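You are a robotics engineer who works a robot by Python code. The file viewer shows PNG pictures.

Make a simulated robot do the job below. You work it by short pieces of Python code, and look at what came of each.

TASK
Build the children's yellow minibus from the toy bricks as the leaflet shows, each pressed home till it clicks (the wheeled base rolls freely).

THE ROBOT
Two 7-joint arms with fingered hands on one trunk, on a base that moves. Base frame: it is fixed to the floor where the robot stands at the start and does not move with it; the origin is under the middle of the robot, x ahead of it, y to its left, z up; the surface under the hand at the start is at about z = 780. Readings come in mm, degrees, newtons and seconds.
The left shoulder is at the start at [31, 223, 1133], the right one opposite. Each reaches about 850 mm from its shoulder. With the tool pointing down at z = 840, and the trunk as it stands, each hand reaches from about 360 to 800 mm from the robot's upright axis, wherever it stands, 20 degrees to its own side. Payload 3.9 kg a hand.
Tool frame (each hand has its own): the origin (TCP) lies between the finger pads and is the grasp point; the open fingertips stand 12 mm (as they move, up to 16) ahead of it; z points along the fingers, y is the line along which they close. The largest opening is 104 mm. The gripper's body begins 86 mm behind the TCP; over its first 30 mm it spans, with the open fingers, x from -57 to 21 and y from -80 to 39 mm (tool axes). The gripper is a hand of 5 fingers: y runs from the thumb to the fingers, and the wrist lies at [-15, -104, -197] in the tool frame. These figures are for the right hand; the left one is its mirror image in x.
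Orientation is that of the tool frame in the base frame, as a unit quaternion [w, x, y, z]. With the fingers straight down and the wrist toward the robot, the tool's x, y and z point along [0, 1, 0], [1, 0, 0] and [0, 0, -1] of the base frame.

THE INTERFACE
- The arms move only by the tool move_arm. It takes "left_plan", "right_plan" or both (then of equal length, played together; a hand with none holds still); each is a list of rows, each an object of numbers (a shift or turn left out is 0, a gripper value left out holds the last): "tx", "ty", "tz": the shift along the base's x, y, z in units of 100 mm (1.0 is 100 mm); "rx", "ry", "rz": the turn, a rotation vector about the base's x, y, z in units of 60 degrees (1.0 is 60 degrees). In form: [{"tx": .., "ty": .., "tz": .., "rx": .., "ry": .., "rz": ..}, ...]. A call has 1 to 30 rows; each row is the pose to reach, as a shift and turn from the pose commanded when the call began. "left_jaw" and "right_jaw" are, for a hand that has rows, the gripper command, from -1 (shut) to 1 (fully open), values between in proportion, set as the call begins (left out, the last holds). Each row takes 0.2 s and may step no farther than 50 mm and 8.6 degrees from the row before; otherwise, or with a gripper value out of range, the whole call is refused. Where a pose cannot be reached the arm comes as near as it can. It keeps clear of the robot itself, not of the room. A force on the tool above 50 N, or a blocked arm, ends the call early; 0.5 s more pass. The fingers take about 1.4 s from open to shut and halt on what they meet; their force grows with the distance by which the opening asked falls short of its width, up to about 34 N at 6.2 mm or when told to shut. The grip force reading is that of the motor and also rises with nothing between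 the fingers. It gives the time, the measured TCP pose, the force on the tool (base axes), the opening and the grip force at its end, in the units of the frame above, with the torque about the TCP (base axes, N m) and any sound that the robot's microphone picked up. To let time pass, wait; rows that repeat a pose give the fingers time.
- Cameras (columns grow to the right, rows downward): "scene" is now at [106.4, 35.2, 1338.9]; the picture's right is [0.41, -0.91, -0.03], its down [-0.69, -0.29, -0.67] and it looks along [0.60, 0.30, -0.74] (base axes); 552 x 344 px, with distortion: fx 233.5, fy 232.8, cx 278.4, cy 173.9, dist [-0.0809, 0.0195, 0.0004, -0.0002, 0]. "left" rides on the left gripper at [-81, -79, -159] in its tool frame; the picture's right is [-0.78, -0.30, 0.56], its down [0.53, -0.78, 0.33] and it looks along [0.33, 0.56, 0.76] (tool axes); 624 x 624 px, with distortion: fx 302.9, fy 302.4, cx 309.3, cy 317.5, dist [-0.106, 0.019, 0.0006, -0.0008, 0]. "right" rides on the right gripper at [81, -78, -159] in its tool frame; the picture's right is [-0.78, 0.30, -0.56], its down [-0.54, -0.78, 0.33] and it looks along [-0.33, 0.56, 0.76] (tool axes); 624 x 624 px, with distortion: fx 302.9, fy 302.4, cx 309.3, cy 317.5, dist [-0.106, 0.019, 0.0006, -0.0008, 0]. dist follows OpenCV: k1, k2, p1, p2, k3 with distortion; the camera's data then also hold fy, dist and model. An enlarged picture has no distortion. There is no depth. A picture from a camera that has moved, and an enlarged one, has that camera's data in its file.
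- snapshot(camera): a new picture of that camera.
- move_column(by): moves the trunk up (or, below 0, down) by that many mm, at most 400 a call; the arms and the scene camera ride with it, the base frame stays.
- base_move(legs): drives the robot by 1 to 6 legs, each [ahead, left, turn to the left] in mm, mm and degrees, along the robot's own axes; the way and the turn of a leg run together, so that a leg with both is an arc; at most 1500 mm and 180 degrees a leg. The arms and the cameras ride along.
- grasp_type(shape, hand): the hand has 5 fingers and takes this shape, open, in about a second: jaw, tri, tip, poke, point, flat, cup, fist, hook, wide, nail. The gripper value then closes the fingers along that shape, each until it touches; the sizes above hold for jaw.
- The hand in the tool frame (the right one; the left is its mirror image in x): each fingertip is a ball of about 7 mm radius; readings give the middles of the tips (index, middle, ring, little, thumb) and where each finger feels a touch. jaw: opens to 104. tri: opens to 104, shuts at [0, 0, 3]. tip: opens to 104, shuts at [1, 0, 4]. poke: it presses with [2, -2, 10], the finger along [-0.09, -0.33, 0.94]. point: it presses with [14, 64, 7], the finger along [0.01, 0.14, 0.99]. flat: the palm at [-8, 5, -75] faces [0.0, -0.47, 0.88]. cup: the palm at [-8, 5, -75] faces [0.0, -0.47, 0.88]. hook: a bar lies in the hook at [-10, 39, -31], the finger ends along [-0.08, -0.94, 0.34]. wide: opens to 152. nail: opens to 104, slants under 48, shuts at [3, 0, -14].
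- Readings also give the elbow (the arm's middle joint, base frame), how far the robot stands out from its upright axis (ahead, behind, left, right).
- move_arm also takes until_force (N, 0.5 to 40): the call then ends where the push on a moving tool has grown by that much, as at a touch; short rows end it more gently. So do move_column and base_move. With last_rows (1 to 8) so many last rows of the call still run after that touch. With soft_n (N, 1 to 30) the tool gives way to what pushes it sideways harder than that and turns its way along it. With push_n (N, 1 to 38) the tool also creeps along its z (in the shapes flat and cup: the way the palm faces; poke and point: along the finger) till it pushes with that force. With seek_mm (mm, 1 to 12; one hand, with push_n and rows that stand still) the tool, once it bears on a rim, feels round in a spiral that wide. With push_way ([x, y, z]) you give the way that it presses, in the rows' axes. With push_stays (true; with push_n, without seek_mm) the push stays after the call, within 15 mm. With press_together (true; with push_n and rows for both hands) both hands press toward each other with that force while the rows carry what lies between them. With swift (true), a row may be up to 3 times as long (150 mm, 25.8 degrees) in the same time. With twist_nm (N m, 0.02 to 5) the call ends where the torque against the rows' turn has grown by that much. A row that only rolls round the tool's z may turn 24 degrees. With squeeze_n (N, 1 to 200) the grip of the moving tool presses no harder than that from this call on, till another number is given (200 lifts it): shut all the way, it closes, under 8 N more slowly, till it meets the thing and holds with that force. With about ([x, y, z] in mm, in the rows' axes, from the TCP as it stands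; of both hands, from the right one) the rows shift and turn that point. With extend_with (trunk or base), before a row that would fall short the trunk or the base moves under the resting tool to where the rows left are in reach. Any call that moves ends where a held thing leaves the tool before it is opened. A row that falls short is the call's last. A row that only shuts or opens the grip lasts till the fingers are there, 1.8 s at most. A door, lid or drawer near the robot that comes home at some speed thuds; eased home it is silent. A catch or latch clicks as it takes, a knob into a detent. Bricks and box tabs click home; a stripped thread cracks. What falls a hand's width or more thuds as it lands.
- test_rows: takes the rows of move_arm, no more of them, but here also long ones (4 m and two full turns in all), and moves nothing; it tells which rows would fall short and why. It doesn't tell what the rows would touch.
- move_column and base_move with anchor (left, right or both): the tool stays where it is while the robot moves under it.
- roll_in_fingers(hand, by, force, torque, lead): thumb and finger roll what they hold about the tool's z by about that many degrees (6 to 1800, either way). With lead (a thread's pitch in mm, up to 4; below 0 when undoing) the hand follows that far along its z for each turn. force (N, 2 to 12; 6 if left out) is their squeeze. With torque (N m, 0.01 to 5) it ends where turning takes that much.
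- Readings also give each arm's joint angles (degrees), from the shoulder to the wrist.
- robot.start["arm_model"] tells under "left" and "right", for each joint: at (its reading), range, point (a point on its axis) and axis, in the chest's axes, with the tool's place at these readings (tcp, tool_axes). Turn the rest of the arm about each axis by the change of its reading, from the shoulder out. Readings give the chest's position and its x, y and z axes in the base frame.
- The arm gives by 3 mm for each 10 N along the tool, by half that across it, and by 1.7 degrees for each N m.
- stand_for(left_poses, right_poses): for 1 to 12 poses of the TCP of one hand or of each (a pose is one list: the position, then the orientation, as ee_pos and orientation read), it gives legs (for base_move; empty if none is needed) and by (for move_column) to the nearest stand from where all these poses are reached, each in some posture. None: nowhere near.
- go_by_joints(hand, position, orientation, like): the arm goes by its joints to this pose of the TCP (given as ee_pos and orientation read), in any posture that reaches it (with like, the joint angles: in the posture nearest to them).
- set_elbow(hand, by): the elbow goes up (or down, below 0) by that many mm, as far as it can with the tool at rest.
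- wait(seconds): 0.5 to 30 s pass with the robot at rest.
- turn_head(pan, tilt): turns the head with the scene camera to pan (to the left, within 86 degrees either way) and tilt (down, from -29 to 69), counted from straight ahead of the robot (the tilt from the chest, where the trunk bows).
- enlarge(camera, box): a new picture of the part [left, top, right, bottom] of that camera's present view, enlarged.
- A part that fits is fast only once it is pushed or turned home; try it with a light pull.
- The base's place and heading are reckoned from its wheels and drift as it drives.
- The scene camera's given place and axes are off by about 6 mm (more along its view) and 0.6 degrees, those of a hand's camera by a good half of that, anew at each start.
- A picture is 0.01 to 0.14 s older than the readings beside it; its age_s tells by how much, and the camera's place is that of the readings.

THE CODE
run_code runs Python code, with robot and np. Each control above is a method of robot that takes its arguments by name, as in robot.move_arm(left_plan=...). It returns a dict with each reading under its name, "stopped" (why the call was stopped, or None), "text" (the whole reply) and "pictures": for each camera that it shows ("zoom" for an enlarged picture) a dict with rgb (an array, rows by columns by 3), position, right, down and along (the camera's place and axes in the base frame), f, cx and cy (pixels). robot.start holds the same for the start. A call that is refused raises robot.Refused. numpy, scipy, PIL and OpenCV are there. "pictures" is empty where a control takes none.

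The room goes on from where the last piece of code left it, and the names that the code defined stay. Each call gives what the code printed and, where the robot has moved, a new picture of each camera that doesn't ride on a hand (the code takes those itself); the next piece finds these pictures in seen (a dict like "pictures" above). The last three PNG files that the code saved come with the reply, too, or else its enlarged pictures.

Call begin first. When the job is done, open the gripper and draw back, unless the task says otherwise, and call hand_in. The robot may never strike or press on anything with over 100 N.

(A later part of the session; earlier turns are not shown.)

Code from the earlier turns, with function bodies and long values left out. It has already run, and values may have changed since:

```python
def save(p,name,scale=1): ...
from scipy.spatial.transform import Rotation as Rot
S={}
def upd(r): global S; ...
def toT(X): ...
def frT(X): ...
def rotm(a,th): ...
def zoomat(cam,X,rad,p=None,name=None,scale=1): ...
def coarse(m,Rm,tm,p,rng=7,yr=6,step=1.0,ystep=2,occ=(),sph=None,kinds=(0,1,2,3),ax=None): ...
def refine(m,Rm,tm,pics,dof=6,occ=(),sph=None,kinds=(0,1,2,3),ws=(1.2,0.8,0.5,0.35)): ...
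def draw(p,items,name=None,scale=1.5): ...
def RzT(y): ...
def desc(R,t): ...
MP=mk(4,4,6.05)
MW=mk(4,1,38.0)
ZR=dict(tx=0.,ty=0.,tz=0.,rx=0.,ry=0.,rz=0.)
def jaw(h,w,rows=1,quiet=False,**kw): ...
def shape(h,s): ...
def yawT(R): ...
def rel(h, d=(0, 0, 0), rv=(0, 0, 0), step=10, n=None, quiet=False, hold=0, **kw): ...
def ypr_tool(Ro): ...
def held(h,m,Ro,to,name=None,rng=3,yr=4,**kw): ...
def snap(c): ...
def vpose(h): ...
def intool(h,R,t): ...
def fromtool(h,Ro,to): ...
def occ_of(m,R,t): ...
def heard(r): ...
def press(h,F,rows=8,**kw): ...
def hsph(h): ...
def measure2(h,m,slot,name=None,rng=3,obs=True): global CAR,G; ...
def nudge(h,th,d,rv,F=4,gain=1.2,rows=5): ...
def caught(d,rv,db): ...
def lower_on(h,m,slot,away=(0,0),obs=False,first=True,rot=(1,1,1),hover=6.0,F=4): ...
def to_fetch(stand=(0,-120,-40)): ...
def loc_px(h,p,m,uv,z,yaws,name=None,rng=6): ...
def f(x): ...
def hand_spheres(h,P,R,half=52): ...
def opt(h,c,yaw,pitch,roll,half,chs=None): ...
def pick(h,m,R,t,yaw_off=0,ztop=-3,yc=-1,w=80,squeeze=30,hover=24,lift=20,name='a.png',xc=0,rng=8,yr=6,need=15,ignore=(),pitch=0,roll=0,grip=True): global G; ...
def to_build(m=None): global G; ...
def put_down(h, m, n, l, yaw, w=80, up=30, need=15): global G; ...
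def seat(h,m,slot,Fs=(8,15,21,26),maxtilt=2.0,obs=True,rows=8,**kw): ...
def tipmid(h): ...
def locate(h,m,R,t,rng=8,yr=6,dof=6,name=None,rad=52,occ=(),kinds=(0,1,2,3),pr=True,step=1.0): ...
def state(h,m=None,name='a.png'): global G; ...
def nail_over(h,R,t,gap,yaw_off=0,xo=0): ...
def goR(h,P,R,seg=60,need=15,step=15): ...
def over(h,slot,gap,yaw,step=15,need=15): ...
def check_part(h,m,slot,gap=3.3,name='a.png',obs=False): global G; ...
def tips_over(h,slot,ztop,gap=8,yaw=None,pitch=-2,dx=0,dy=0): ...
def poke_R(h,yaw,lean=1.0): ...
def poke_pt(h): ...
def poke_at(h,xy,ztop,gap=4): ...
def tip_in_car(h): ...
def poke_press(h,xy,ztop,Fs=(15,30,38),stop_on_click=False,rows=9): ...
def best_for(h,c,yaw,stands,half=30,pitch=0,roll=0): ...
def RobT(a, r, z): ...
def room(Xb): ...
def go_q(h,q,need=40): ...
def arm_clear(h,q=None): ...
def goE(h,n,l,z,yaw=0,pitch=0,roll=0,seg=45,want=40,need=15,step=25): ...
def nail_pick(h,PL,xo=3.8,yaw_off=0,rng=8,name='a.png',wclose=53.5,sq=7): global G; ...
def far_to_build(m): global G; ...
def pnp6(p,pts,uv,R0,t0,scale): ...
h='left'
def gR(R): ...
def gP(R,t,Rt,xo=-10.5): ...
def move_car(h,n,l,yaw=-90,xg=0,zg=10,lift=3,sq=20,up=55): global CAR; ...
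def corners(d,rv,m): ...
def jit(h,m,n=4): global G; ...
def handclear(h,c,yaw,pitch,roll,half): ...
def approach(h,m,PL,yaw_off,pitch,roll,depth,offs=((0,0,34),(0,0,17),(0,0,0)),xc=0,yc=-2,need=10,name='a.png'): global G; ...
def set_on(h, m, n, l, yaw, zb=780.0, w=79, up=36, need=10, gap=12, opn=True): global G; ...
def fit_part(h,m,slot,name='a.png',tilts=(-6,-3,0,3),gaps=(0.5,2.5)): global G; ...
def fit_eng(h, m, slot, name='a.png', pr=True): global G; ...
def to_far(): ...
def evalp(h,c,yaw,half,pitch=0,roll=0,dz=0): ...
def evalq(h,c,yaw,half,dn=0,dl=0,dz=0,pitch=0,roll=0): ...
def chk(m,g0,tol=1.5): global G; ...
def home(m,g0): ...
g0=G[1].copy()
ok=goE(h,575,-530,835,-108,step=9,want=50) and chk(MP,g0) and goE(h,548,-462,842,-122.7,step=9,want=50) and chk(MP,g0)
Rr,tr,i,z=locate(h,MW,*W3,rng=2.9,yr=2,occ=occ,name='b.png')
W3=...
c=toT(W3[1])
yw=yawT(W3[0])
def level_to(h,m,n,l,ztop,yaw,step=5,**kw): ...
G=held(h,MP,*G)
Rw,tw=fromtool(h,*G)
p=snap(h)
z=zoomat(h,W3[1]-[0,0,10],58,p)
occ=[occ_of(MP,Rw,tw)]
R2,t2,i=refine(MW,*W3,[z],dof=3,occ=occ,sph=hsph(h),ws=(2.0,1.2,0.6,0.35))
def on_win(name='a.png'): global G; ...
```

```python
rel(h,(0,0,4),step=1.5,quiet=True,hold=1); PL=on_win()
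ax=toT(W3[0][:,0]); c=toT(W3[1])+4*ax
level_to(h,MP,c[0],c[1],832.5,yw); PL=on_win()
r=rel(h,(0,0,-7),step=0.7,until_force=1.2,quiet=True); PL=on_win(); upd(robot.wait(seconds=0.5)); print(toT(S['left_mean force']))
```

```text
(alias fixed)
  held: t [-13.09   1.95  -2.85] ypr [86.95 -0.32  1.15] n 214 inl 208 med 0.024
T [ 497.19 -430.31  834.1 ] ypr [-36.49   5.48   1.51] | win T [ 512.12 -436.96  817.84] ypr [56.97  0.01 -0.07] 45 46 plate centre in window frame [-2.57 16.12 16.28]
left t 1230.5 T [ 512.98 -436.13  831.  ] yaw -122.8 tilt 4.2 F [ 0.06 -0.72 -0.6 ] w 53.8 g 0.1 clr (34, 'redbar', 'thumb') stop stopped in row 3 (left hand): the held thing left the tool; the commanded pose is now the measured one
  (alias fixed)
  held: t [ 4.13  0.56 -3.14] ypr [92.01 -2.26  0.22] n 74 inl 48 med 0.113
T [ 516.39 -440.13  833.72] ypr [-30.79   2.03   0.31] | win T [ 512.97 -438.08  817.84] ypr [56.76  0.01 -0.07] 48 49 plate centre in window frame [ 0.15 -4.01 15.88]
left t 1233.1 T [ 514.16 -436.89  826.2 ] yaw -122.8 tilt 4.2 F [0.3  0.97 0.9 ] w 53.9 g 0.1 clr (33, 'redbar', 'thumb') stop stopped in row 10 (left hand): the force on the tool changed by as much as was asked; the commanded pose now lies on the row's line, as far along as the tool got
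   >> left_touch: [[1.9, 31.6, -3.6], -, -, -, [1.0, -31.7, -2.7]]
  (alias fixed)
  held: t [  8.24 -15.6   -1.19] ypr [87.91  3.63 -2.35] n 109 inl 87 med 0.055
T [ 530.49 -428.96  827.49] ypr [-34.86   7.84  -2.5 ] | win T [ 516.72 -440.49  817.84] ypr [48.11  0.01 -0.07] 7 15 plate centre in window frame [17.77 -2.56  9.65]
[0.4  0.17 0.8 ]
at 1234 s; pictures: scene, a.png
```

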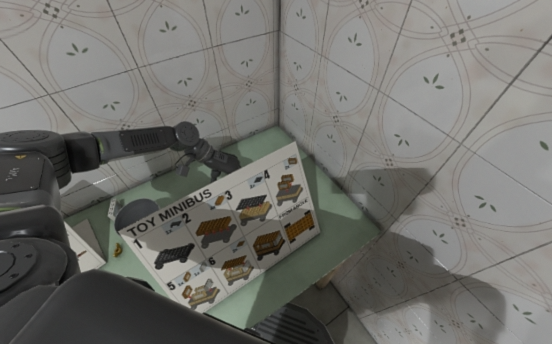

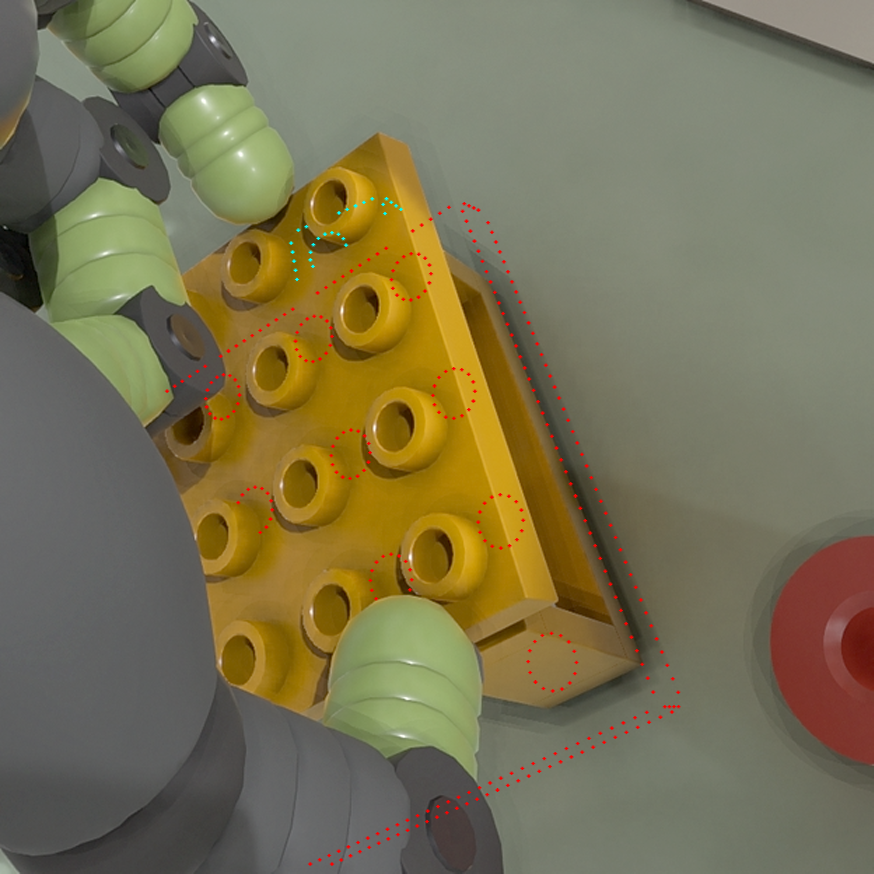

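```python
p=snap(h); z=zoomat(h,W3[1]-[0,0,10],58,p); sph=hsph(h)
Pn,Rn=vpose(h)
uvs=[(329,199),(360,306),(393,425),(432,550),(245,263),(270,366),(300,482),(328,604),(185,423),(213,533),(238,653)]
# plate frame: x along tool x (away from the camera side), y toward the thumb side
pts=[(-24,-24,4.3),(-24,-8,4.3),(-24,8,4.3),(-24,24,4.3),(-8,-24,4.3),(-8,-8,4.3),(-8,8,4.3),(-8,24,4.3),(8,-8,4.3),(8,8,4.3),(8,24,4.3)]
R,t,e=pnp6(z,pts,uvs,RzT(-33),frT([520,-442,826]),1.4); print(desc(R,t),e)
R,t,i=refine(MP,R,t,[z],sph=sph); print(desc(R,t),i['inl'],i['n'])
occ=[occ_of(MP,R,t)]
R2,t2,i=refine(MW,*W3,[z],dof=6,occ=occ,sph=sph,ws=(2.0,1.2,0.6,0.35)); print(desc(R2,t2),i['inl'],i['n'])
print('plate in window frame',W3[0].T@(t-W3[1]),'in tool',intool(h,R,t)[1],ypr_tool(intool(h,R,t)[0]))
draw(z,[(MP,R,t,(),sph),(MW,*W3,occ,sph)],'a.png',1.4); save(p,'b.png',1.5)
print(S['left_touch'],S['left_fingertips'],S['left_gripper_force'],S['left_grip_width'])
```

```text
T [ 527.47 -447.54  825.66] ypr [-36.08  11.3   -0.22] 0.8397878615879286
T [ 526.85 -446.22  826.32] ypr [-36.14  14.04   0.45] 194 228
T [ 514.57 -437.22  819.13] ypr [56.66 -0.46  0.24] 86 87
plate in window frame [ -0.38 -16.     8.46] in tool [14.6   0.7  -0.19] [86.68  9.85  0.75]
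[[-0.3, 32.3, -1.4], None, None, None, [1.3, -31.0, -2.9]] [[-0.2, 34.4, -9.6], [9.5, -4.0, -46.5], [25.5, -7.1, -54.3], [35.2, -8.6, -61.7], [-1.3, -34.8, -11.1]] 0.2 53.6
at 1234 s; pictures: a.png, b.png
```

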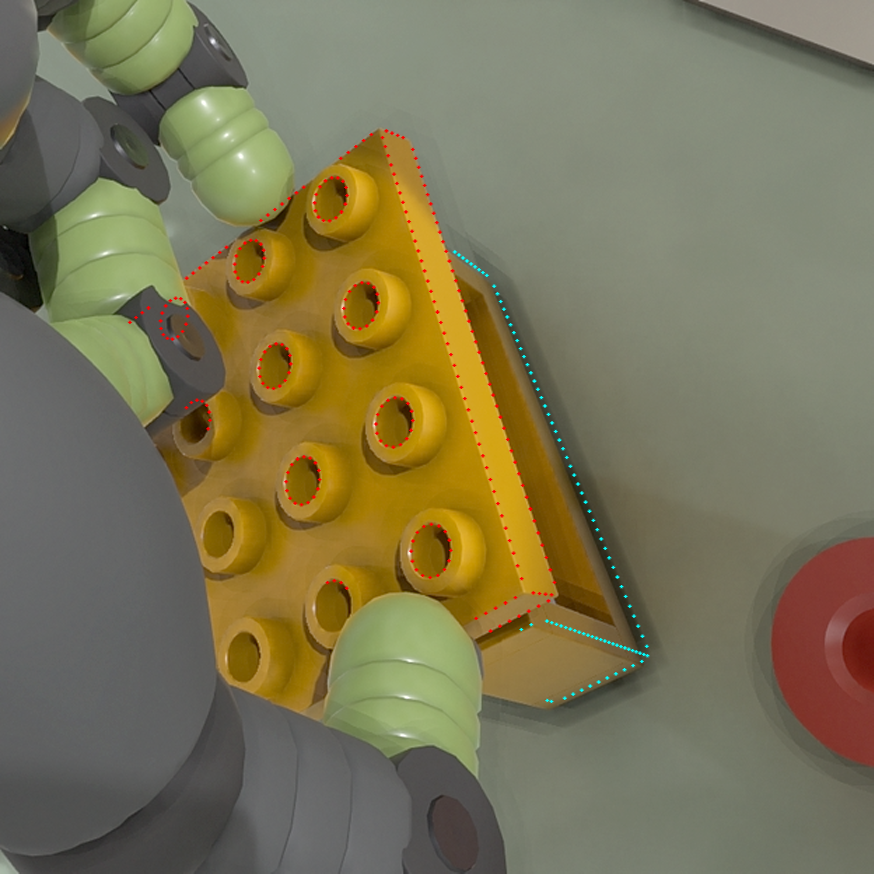

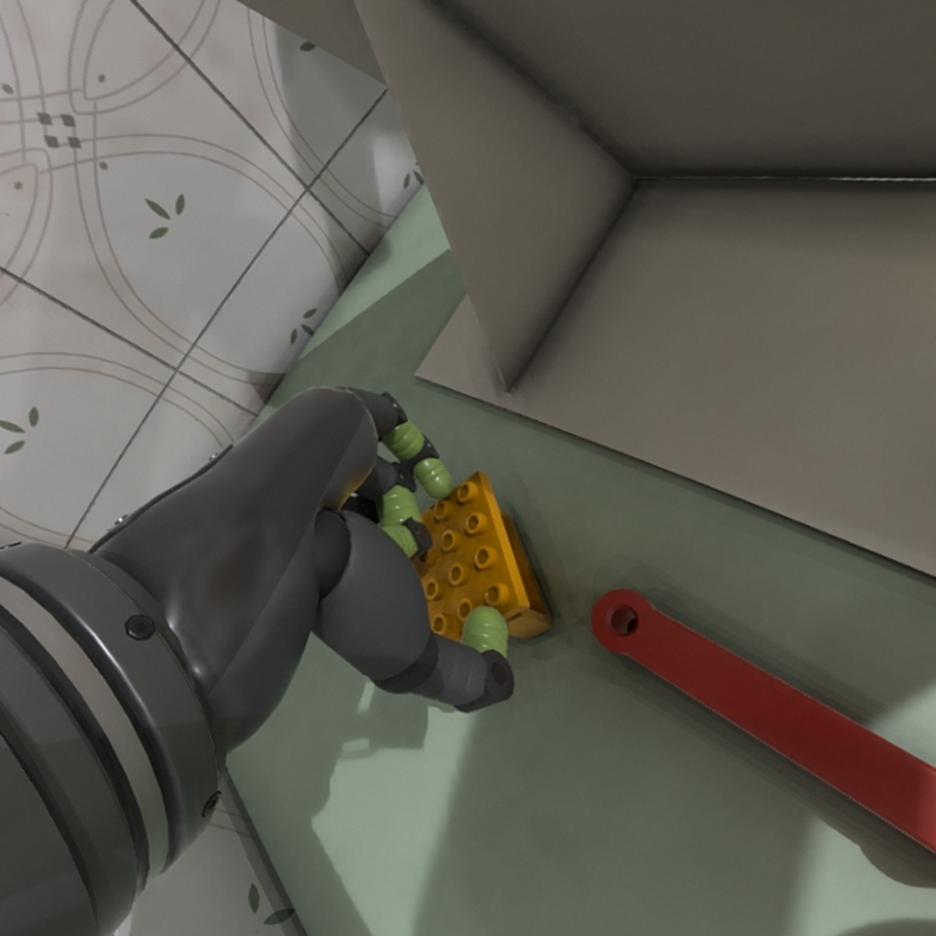

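```python
G=intool(h,R,t)
def track(h,m,name='a.png',tl=(-8,-4,0,4,8)):
    # no stud-aliasing: small search only, with several rolls about the pinch axis
    global G
    p=snap(h); sph=hsph(h); Pn,Rn=vpose(h); R0,t0=fromtool(h,*G); z=zoomat(h,t0,55,p); best=None
    for a in tl:
        dR=rotm(Rn[:,1],np.radians(a)); R1=dR@R0; t1=Pn+dR@(t0-Pn)
        R1,t1,_=coarse(m,R1,t1,z,rng=2.4,yr=2,sph=sph,step=0.8); R1,t1,i=refine(m,R1,t1,[z],sph=sph); s=(np.abs(i['res'])<0.1).sum()
        if best is None or s>best[0]: best=(s,R1,t1,i)
    s,R1,t1,i=best; G=intool(h,R1,t1)
    draw(z,[(m,R1,t1,(),sph),(MW,*W3,[occ_of(m,R1,t1)],sph)],name,1.4)
    print('  ',desc(R1,t1),'tool',G[1],ypr_tool(G[0]),i['inl'],i['n'],'| on window',W3[0].T@(t1-W3[1]),'| w',S[h+'_grip_width'],'g',S[h+'_gripper_force'],S[h+'_touch'] and (S[h+'_touch'][0],S[h+'_touch'][4]))
    return R1,t1
r=press(h,2,5,push_way=[0,0,-1]); PL=track(h,MP)
```

```text
press 2 F [0.2  0.23 1.78] tq [-0.05  0.05  0.01] stop None []
   T [ 526.42 -446.33  827.57] ypr [-35.76   9.41   1.17] tool [14.61  0.94 -1.32] [87.03  5.21  1.46] 195 223 | on window [ -0.7  -15.7    9.71] | w 53.6 g 0.0 ([-0.9, 31.7, -2.5], [1.7, -31.1, -2.6])
at 1235 s; pictures: scene, a.png
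```

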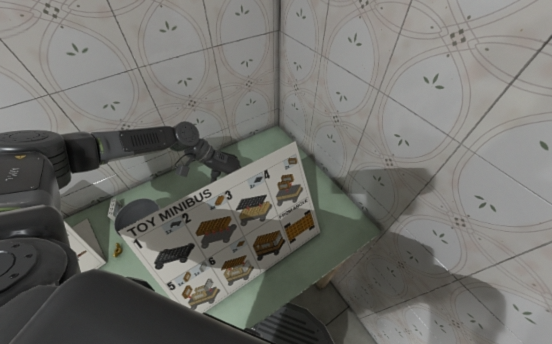

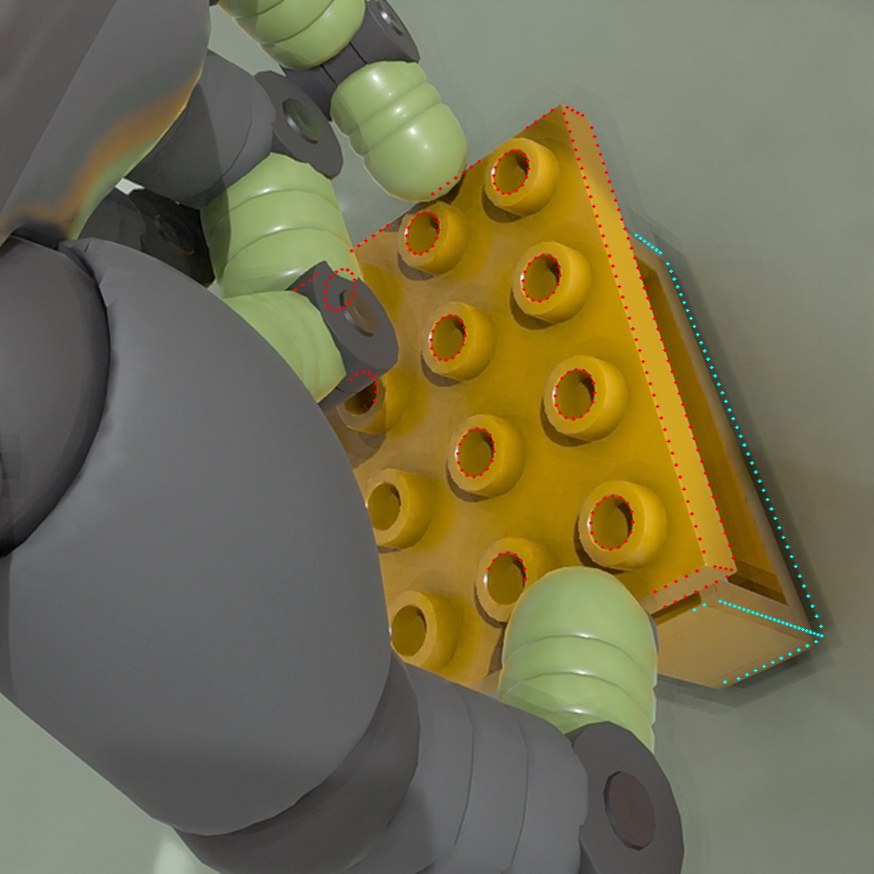

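```python
r=press(h,4.5,6,push_way=[0,0,-1]); PL=track(h,MP); print(S['left_fingertips'][0],S['left_fingertips'][4])
```

```text
press 4.5 F [-0.04  0.81  3.79] tq [-0.1   0.09 -0.03] stop None []
   T [ 524.76 -445.52  826.13] ypr [-37.33   7.6    0.28] tool [14.84  1.15 -1.69] [85.42  3.34  0.86] 191 219 | on window [ -0.91 -13.86   8.27] | w 53.5 g 0.0 ([-0.8, 32.3, -1.7], [-0.5, -30.9, -3.2])
[-0.2, 34.4, -9.6] [-0.4, -35.7, -10.8]
at 1237 s; pictures: scene, a.png
```

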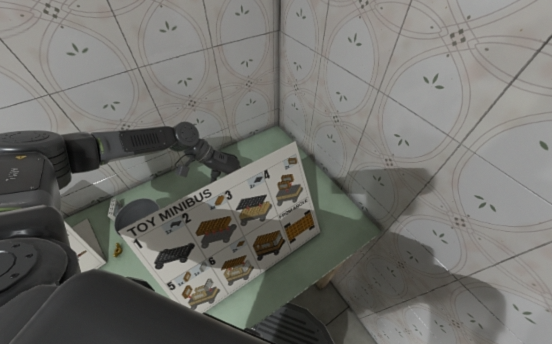

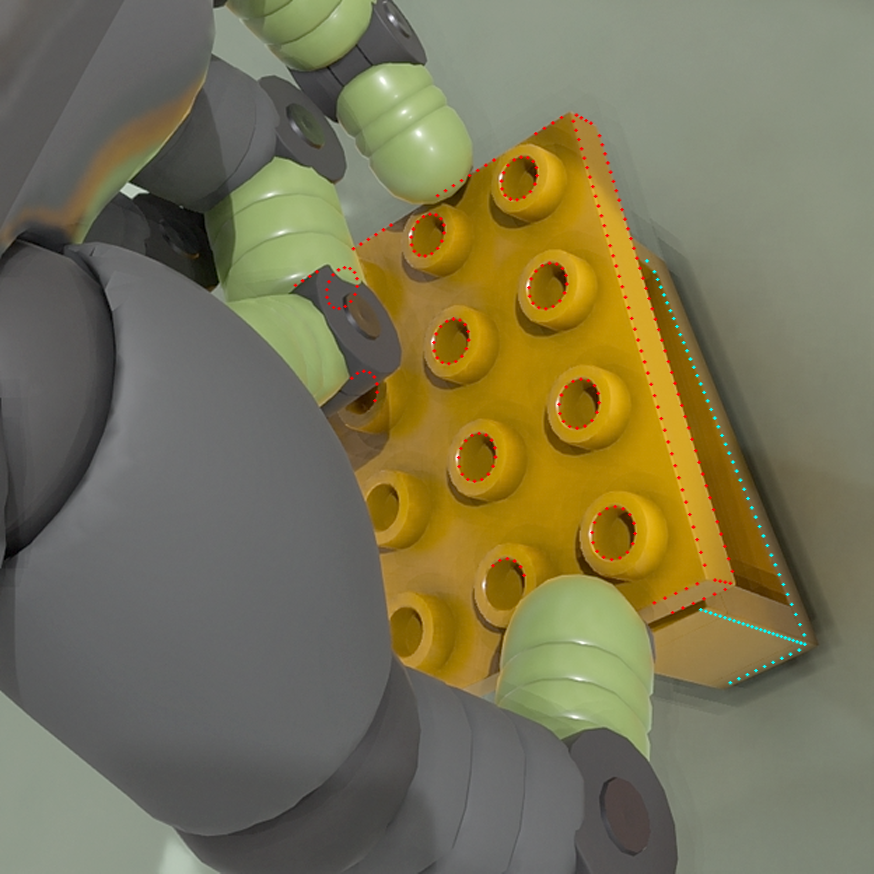

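```python
r=upd(robot.move_arm(left_plan=[ZR]*7,left_jaw=float(58.2/52-1),push_n=3.5,push_way=[0,0,-1])); print(r['stopped'],heard(r),toT(r['left_mean force']))
PL=track(h,MP); print(S['left_fingertips'][0],S['left_fingertips'][4])
```

```text
None [] [ 0.29 -0.17  3.84]
   T [ 524.19 -446.64  827.63] ypr [-36.54  -0.05  -0.03] tool [14.29  0.46 -2.54] [86.25 -4.35  0.4 ] 198 229 | on window [ -2.16 -13.98   9.77] | w 59.7 g 4.5 ([0.6, 31.8, -1.6], [1.2, -31.8, -2.2])
[0.1, 35.3, -5.4] [0.7, -36.0, -5.6]
at 1239 s; pictures: scene, a.png
```

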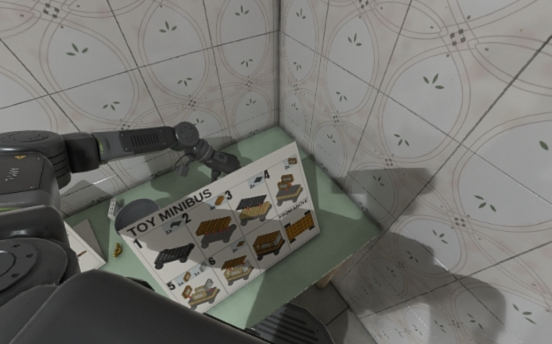

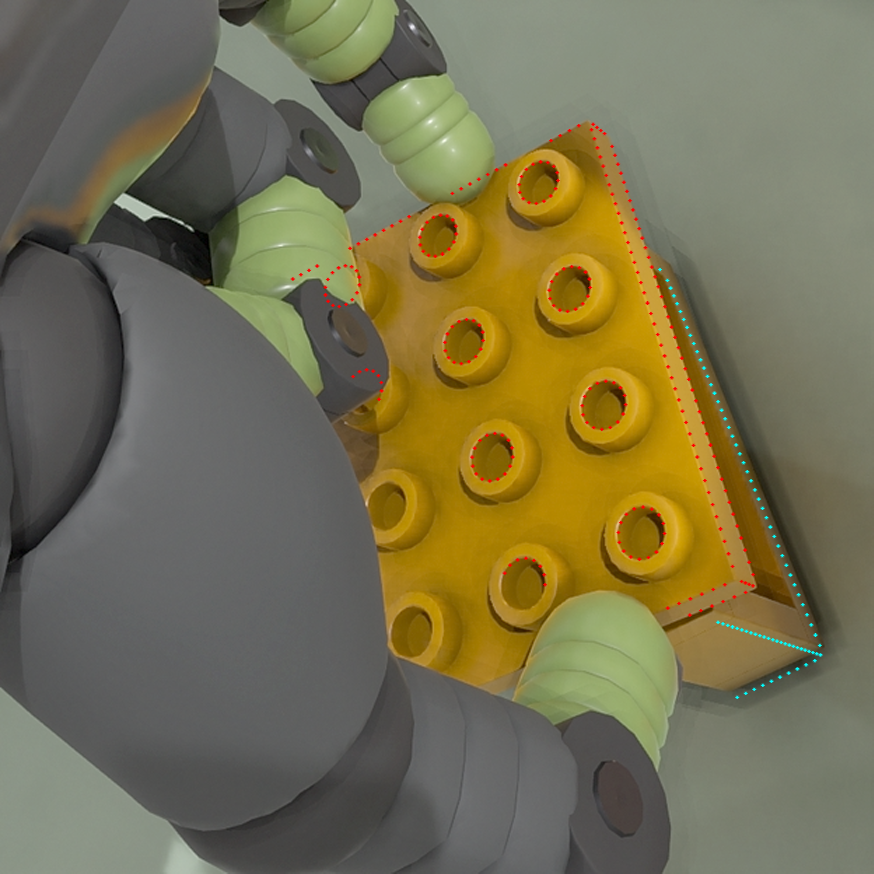

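```python
r=upd(robot.move_arm(left_plan=[ZR]*10,left_jaw=float(53.5/52-1),squeeze_n=7,push_n=2.5,push_way=[0,0,-1])); print(r['stopped'],heard(r),toT(r['left_mean force']))
PL=track(h,MP)
for k in range(4):
    r=rel(h,(0,0,1.2),step=1.2,quiet=True,hold=2); print(toT(r['left_mean force'])); PL=track(h,MP)
    if r['stopped'] or G[1][2]>3 or abs(ypr_tool(G[0])[1])>14: break
```

```text
None [] [-0.44 -0.47  3.08]
   T [ 524.74 -445.85  828.34] ypr [-36.95  -0.08  -0.16] tool [14.36  0.33 -1.82] [85.83 -4.33  0.25] 202 229 | on window [ -1.2  -14.03  10.48] | w 59.4 g 4.9 ([0.2, 31.0, -1.0], [1.2, -32.3, -2.0])
[ 0.03 -0.14  2.88]
   T [ 525.28 -444.38  827.67] ypr [-35.4    0.2   -0.05] tool [14.24 -0.37 -0.7 ] [87.38 -4.09  0.24] 200 239 | on window [  0.33 -13.69   9.81] | w 58.3 g 7.1 ([2.8, 31.1, -0.1], [2.4, -32.6, 1.3])
[-0.23  0.12 -0.31]
   T [ 525.37 -445.51  829.91] ypr [-36.13  -1.33  -0.44] tool [14.13 -0.04 -1.73] [86.69 -5.64 -0.15] 203 238 | on window [ -0.58 -14.37  12.05] | w 57.7 g 6.7 ([4.9, 31.9, 0.1], [2.7, -32.0, 0.9])
[-0.12  0.38 -0.03]
   T [ 526.32 -444.62  831.51] ypr [-36.16  -1.44  -0.42] tool [14.16 -0.03 -1.73] [86.66 -5.69 -0.12] 205 237 | on window [  0.68 -14.69  13.65] | w 57.7 g 6.8 ([4.9, 32.2, 0.0], [2.3, -32.2, 1.0])
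[0.13 0.15 0.15]
   T [ 526.1  -445.44  831.77] ypr [-37.04  -1.9   -0.27] tool [14.66  0.37 -1.88] [85.69 -6.14  0.07] 203 228 | on window [ -0.12 -14.95  13.91] | w 57.6 g 6.8 ([3.8, 31.7, 1.0], [4.1, -31.9, 1.0])
at 1244 s; pictures: scene, a.png
```

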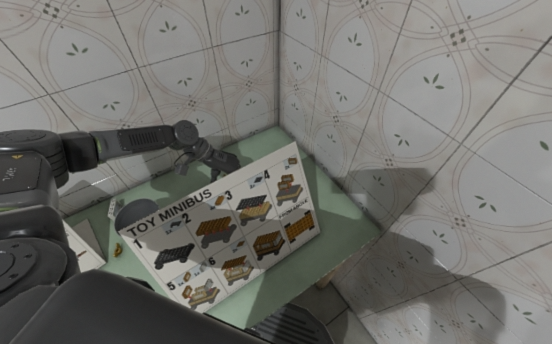

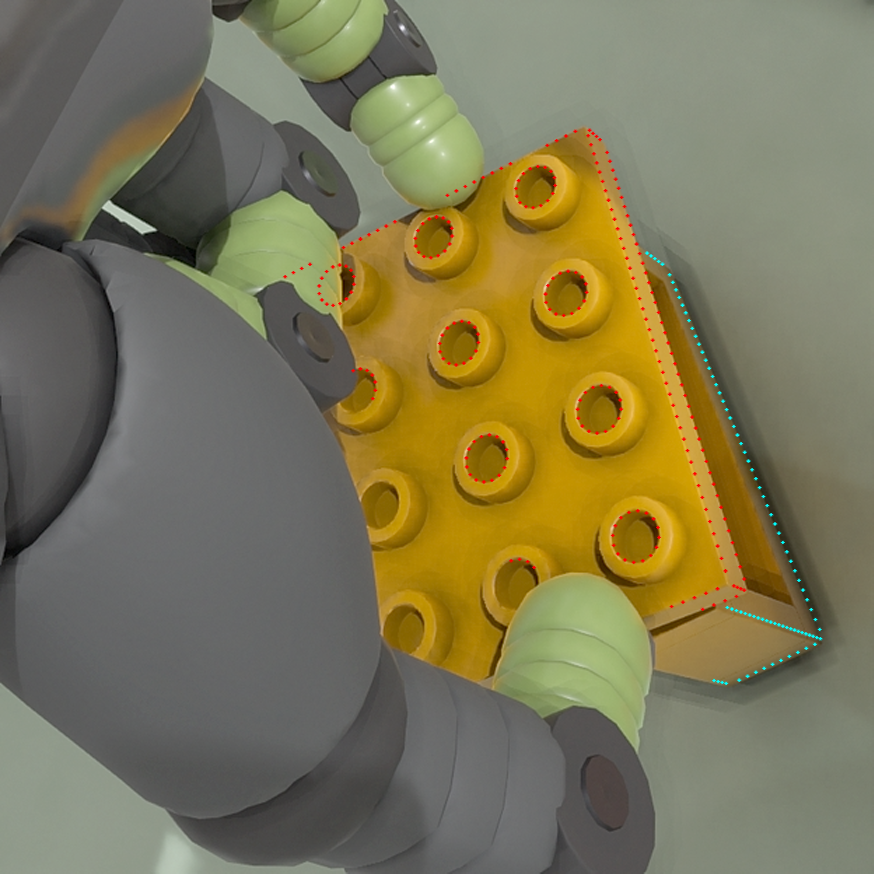

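```python
def win_now():
    global W3
    Rw,tw=fromtool(h,*G); p=snap(h); z=zoomat(h,W3[1]-[0,0,10],58,p)
    R2,t2,i=refine(MW,*W3,[z],dof=3,occ=[occ_of(MP,Rw,tw)],sph=hsph(h),ws=(2.0,1.2,0.6,0.35)); print('   win',desc(R2,t2),i['inl'],i['n'],'plate on it',R2.T@(tw-t2))
    return R2,t2,i
R2,t2,i=win_now()
if i['inl']>50: W3=(R2,t2)
c=toT(W3[1]); Rw,tw=fromtool(h,*G); print(c,toT(tw))
r=level_to(h,MP,c[0],c[1],832.5,yawT(Rw),step=3); assert not r['stopped']
PL=track(h,MP); R2,t2,i=win_now()
```

```text
win T [ 513.83 -437.07  817.84] ypr [56.59  0.01 -0.07] 83 86 plate on it [ -0.23 -14.86  13.91]
[ 513.83 -437.07  817.84] [ 526.1  -445.44  831.77]
   T [ 512.87 -436.85  832.48] ypr [-37.17  -0.    -0.04] tool [14.72  0.45 -1.77] [85.65 -6.13 -0.01] 214 245 | on window [-0.35  0.9  14.64] | w 57.6 g 7.0 ([4.2, 31.8, 0.7], [4.4, -32.4, 1.3])
   win T [ 508.36 -434.8   817.84] ypr [46.72  0.01 -0.07] 5 5 plate on it [ 1.6  -4.71 14.63]
at 1246 s; pictures: scene, a.png
```

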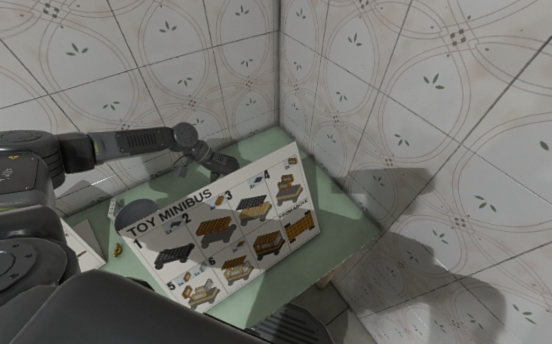

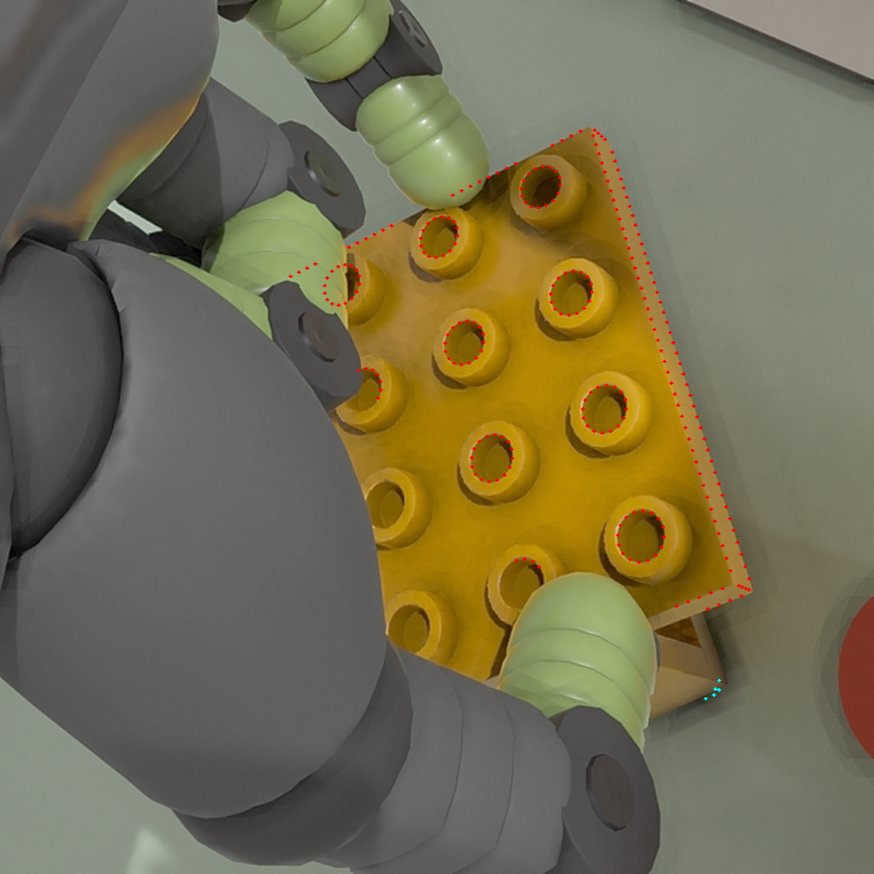

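```python
a0=ypr_tool(G[0])[1]; z0=G[1][2]
r=rel(h,(0.6,-0.4,-2.4),step=1.2,quiet=True,hold=2); PL=track(h,MP,tl=(-2,0,2))
for k in range(6):
    if abs(ypr_tool(G[0])[1]-a0)>0.7 or G[1][2]<z0-0.25 or toT(r['left_mean force'])[2]>0.5 or r['stopped']: break
    r=rel(h,(0,0,-0.55),quiet=True,hold=3); print(toT(r['left_mean force'])); PL=track(h,MP,tl=(-2,0,2))
```

```text
T [ 514.54 -436.2   829.85] ypr [-37.1    0.03  -0.04] tool [14.73  0.47 -1.74] [85.63 -6.07 -0.03] 221 247 | on window [ 1.12 -0.13 12.01] | w 57.6 g 6.8 ([3.8, 31.6, -0.6], [3.8, -31.4, 0.9])
[-0.06 -0.18 -0.02]
   T [ 514.61 -436.35  830.08] ypr [-37.11   0.01  -0.03] tool [14.73  0.46 -1.75] [85.63 -6.07 -0.03] 218 246 | on window [ 1.02 -0.27 12.24] | w 57.6 g 6.6 ([4.2, 31.4, -0.3], [4.2, -32.2, 1.6])
[-0.04  0.34 -0.39]
   T [ 514.82 -436.45  829.78] ypr [-36.01   0.02   0.15] tool [14.63  0.09 -1.86] [86.73 -6.07  0.02] 218 243 | on window [ 1.07 -0.5  11.94] | w 57.1 g 7.1 ([3.4, 32.5, 0.1], [4.1, -32.3, 0.9])
[ 0.5  -0.18 -0.57]
   T [ 514.03 -437.67  828.18] ypr [-35.93   0.1    0.1 ] tool [14.61  0.07 -1.84] [86.88 -6.04  0.02] 216 242 | on window [-0.4  -0.51 10.34] | w 57.1 g 6.9 ([3.6, 31.4, 0.4], [4.1, -32.6, 0.9])
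[ 0.29 -0.14 -0.1 ]
   T [ 512.83 -435.98  827.47] ypr [-36.53  -0.16   0.12] tool [14.75  0.3  -1.89] [86.13 -6.26  0.14] 216 242 | on window [0.36 1.42 9.63] | w 57.1 g 6.6 ([3.3, 31.6, -0.2], [3.9, -31.5, 1.3])
[-0.23 -0.42  0.16]
   T [ 512.99 -436.62  827.34] ypr [-37.1   -0.86   0.14] tool [14.86  0.44 -2.03] [85.54 -6.95  0.24] 217 241 | on window [-0.09  0.94  9.5 ] | w 57.1 g 7.3 ([3.7, 31.6, 0.3], [4.6, -32.0, 1.6])
at 1251 s; pictures: scene, a.png
```

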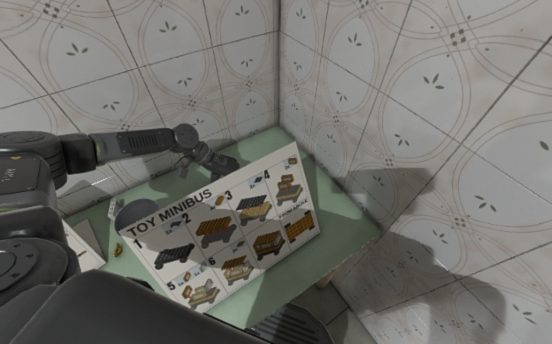

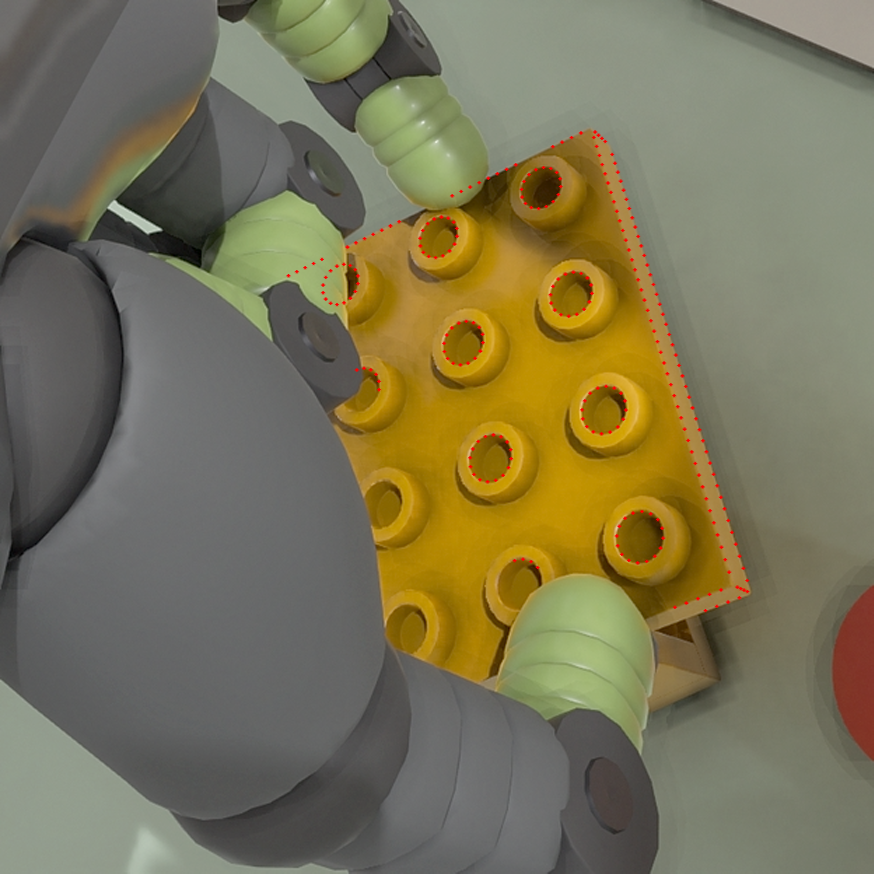

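```python
r=jaw(h,64,rows=3,quiet=True); print(heard(r),r['stopped']); PL=track(h,MP,tl=(-8,-4,0,4,8))
```

```text
[] None
Traceback (most recent call last):
  File "code193", line 1, in <module>
    r=jaw(h,64,rows=3,quiet=True); print(heard(r),r['stopped']); PL=track(h,MP,tl=(-8,-4,0,4,8))
                                                                    ~~~~~^^^^^^^^^^^^^^^^^^^^^^^
  File "code187", line 12, in track
    print('  ',desc(R1,t1),'tool',G[1],ypr_tool(G[0]),i['inl'],i['n'],'| on window',W3[0].T@(t1-W3[1]),'| w',S[h+'_grip_width'],'g',S[h+'_gripper_force'],S[h+'_touch'] and (S[h+'_touch'][0],S[h+'_touch'][4]))
                                                                                                                                                          ~^^^^^^^^^^^^
KeyError: 'left_touch'
at 1253 s; pictures: scene, a.png
```

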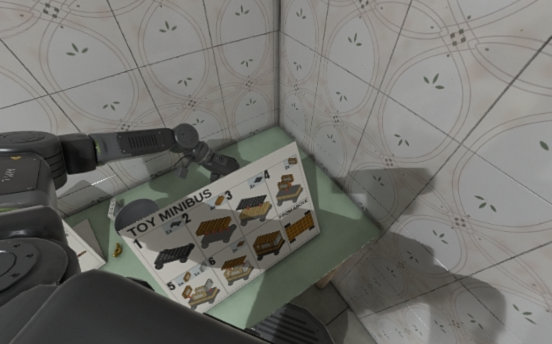

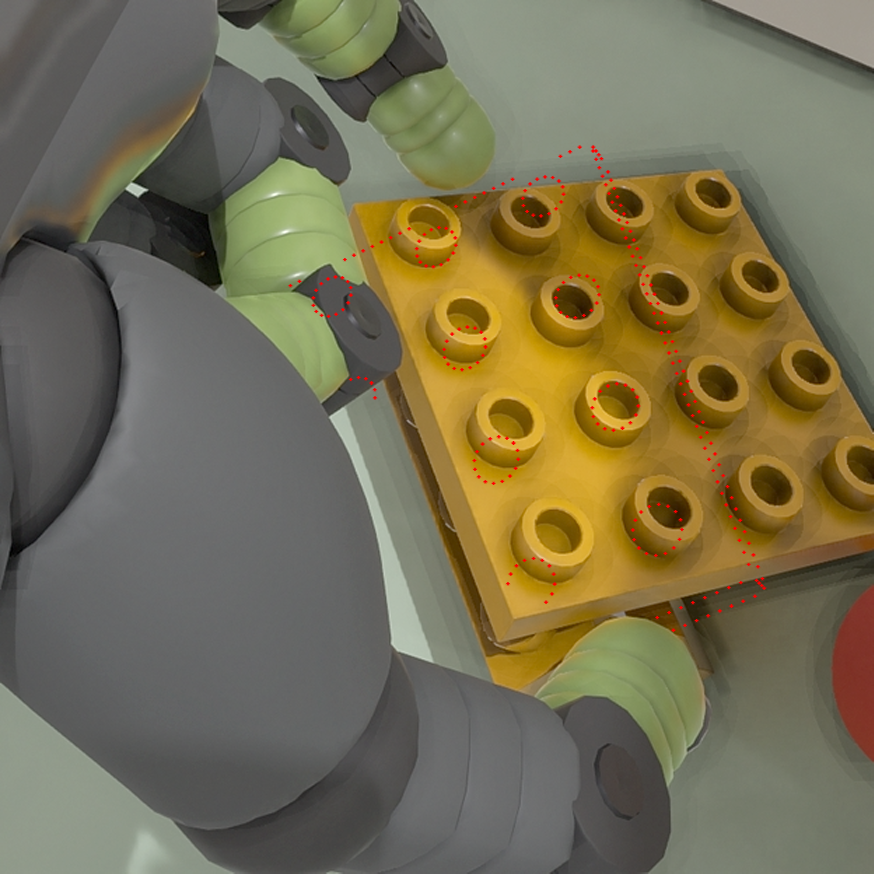

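```python
G=(np.array([[0,0,0]]),)  # stale on purpose
p=snap(h); sph=hsph(h)
z=zoomat(h,frT([512.99,-436.62,827.34]),55,p)
uvs=[(427,228),(463,322),(505,424),(552,536),(527,214),(570,305),(613,404),(663,510),(621,206),(665,292),(712,385),(764,488),(708,198),(756,281),(805,371),(855,468)]
pts=[(24-16*i,-24+16*j,4.3) for i in range(4) for j in range(4)]
R,t,e=pnp6(z,pts,uvs,RzT(-35)@rotm([0,1,0],np.radians(-35)),frT([495,-425,808]),1.4); print(desc(R,t),e)
z=zoomat(h,t,60,p); R,t,s=coarse(MP,R,t,z,rng=3,yr=2,sph=sph)
R,t,i=refine(MP,R,t,[z],sph=sph); print(desc(R,t),i['inl'],i['n']); YB=(R,t)
for c in [(32,32),(32,-32),(-32,-32),(-32,32)]: print(c,toT(t+R@[*c,0]),toT(t+R@[*c,-6.4]))
draw(z,[(MP,R,t,(),sph),(MW,*W3,[occ_of(MP,R,t)],sph)],'a.png',1.4); save(p,'b.png',1.5)
```

```text
T [ 492.45 -430.85  804.84] ypr [-28.26 -49.36  -0.8 ] 0.6600799005505111
T [ 491.63 -429.25  807.09] ypr [-28.31 -49.68   0.05] 417 430
(32, 32) [ 525.01 -410.88  831.5 ] [ 529.31 -413.19  827.36]
(32, -32) [ 494.7  -467.25  831.47] [ 499.   -469.56  827.33]
(-32, -32) [ 458.24 -447.61  782.67] [ 462.54 -449.92  778.53]
(-32, 32) [ 488.55 -391.25  782.71] [ 492.85 -393.56  778.57]
at 1253 s; pictures: a.png, b.png
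```

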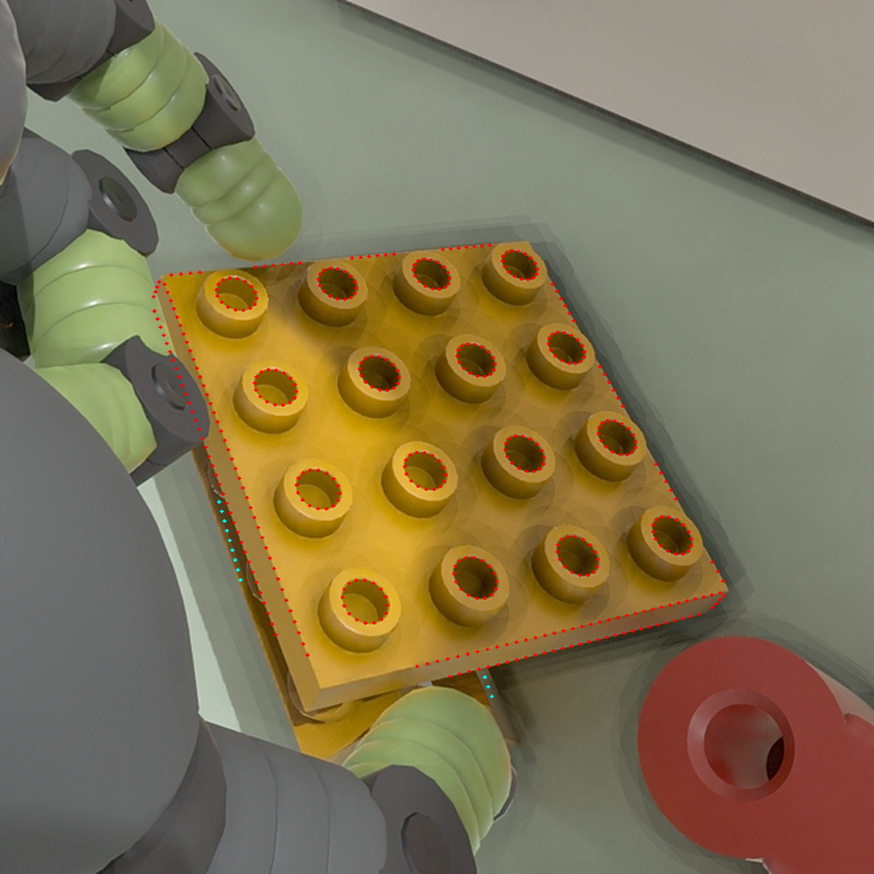

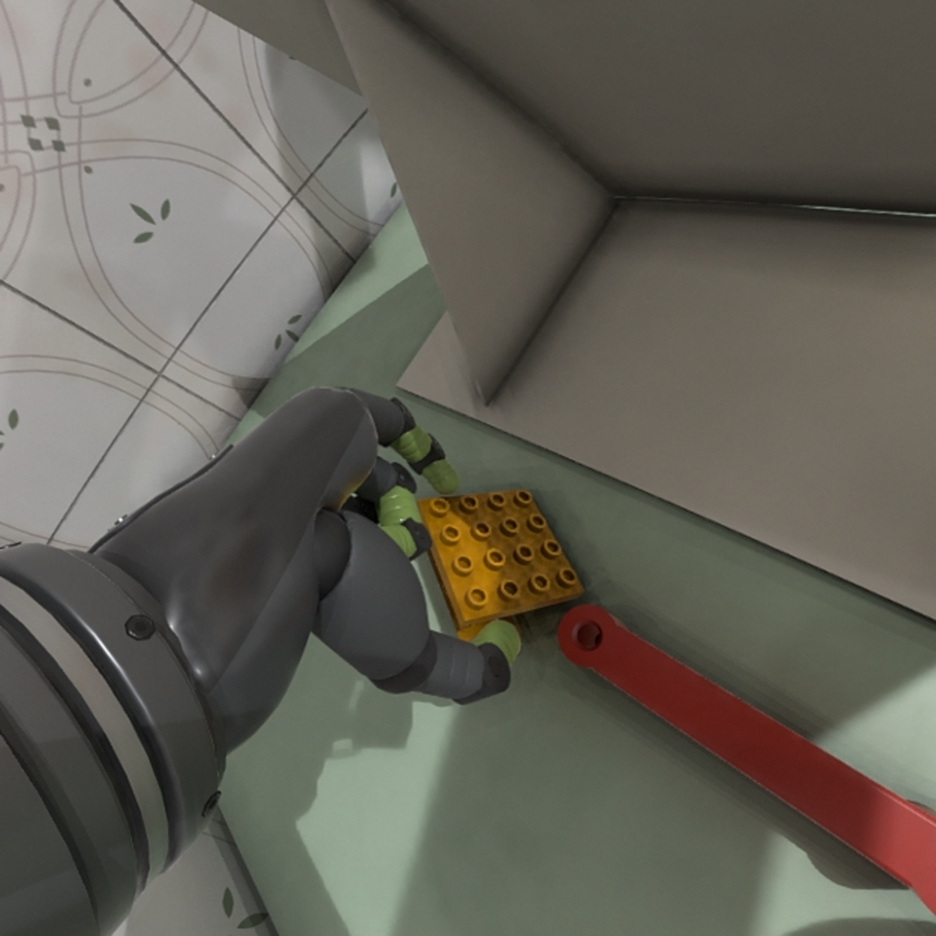

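```python
print(intool(h,*YB)[1]); p_old=p
jaw(h,74,quiet=True); r=rel(h,(0,0,42),step=7,quiet=True,until_force=2.5); assert not r['stopped']
shape(h,'tip'); jaw(h,75,quiet=True); print(S['left_fingertips'])
ok=goE(h,495,-431,868,-118.3,want=50)
R,t,i,z=locate(h,MP,*YB,rng=2.9,yr=2,name='a.png'); YB=(R,t)
p=snap(h); save(p,'b.png',1.5)
```

```text
[-4.82  5.82 20.37]
[[0.2, 44.8, 3.3], [8.9, -3.8, -47.1], [25.3, -6.5, -55.2], [36.6, -8.0, -62.5], [0.0, -46.0, 2.5]]
    [ 495.93 -431.46  869.9 ] elb [ 510.21  -77.2  1189.3 ] (107, 'leaf', 'upper') chest z 1252.2
left t 1259.4 T [ 495.93 -431.46  869.9 ] yaw -118.2 tilt 0.5 F [ 0.11 -0.63  0.2 ] w 76.6 g 0.1 clr (41, 'leaf', 'cam') stop None
  loc T [ 494.06 -430.44  807.74] ypr [-28.29 -49.71   0.04] s 2.43 n 462 inl 458 med 0.031
at 1259 s; pictures: scene, a.png, b.png
```

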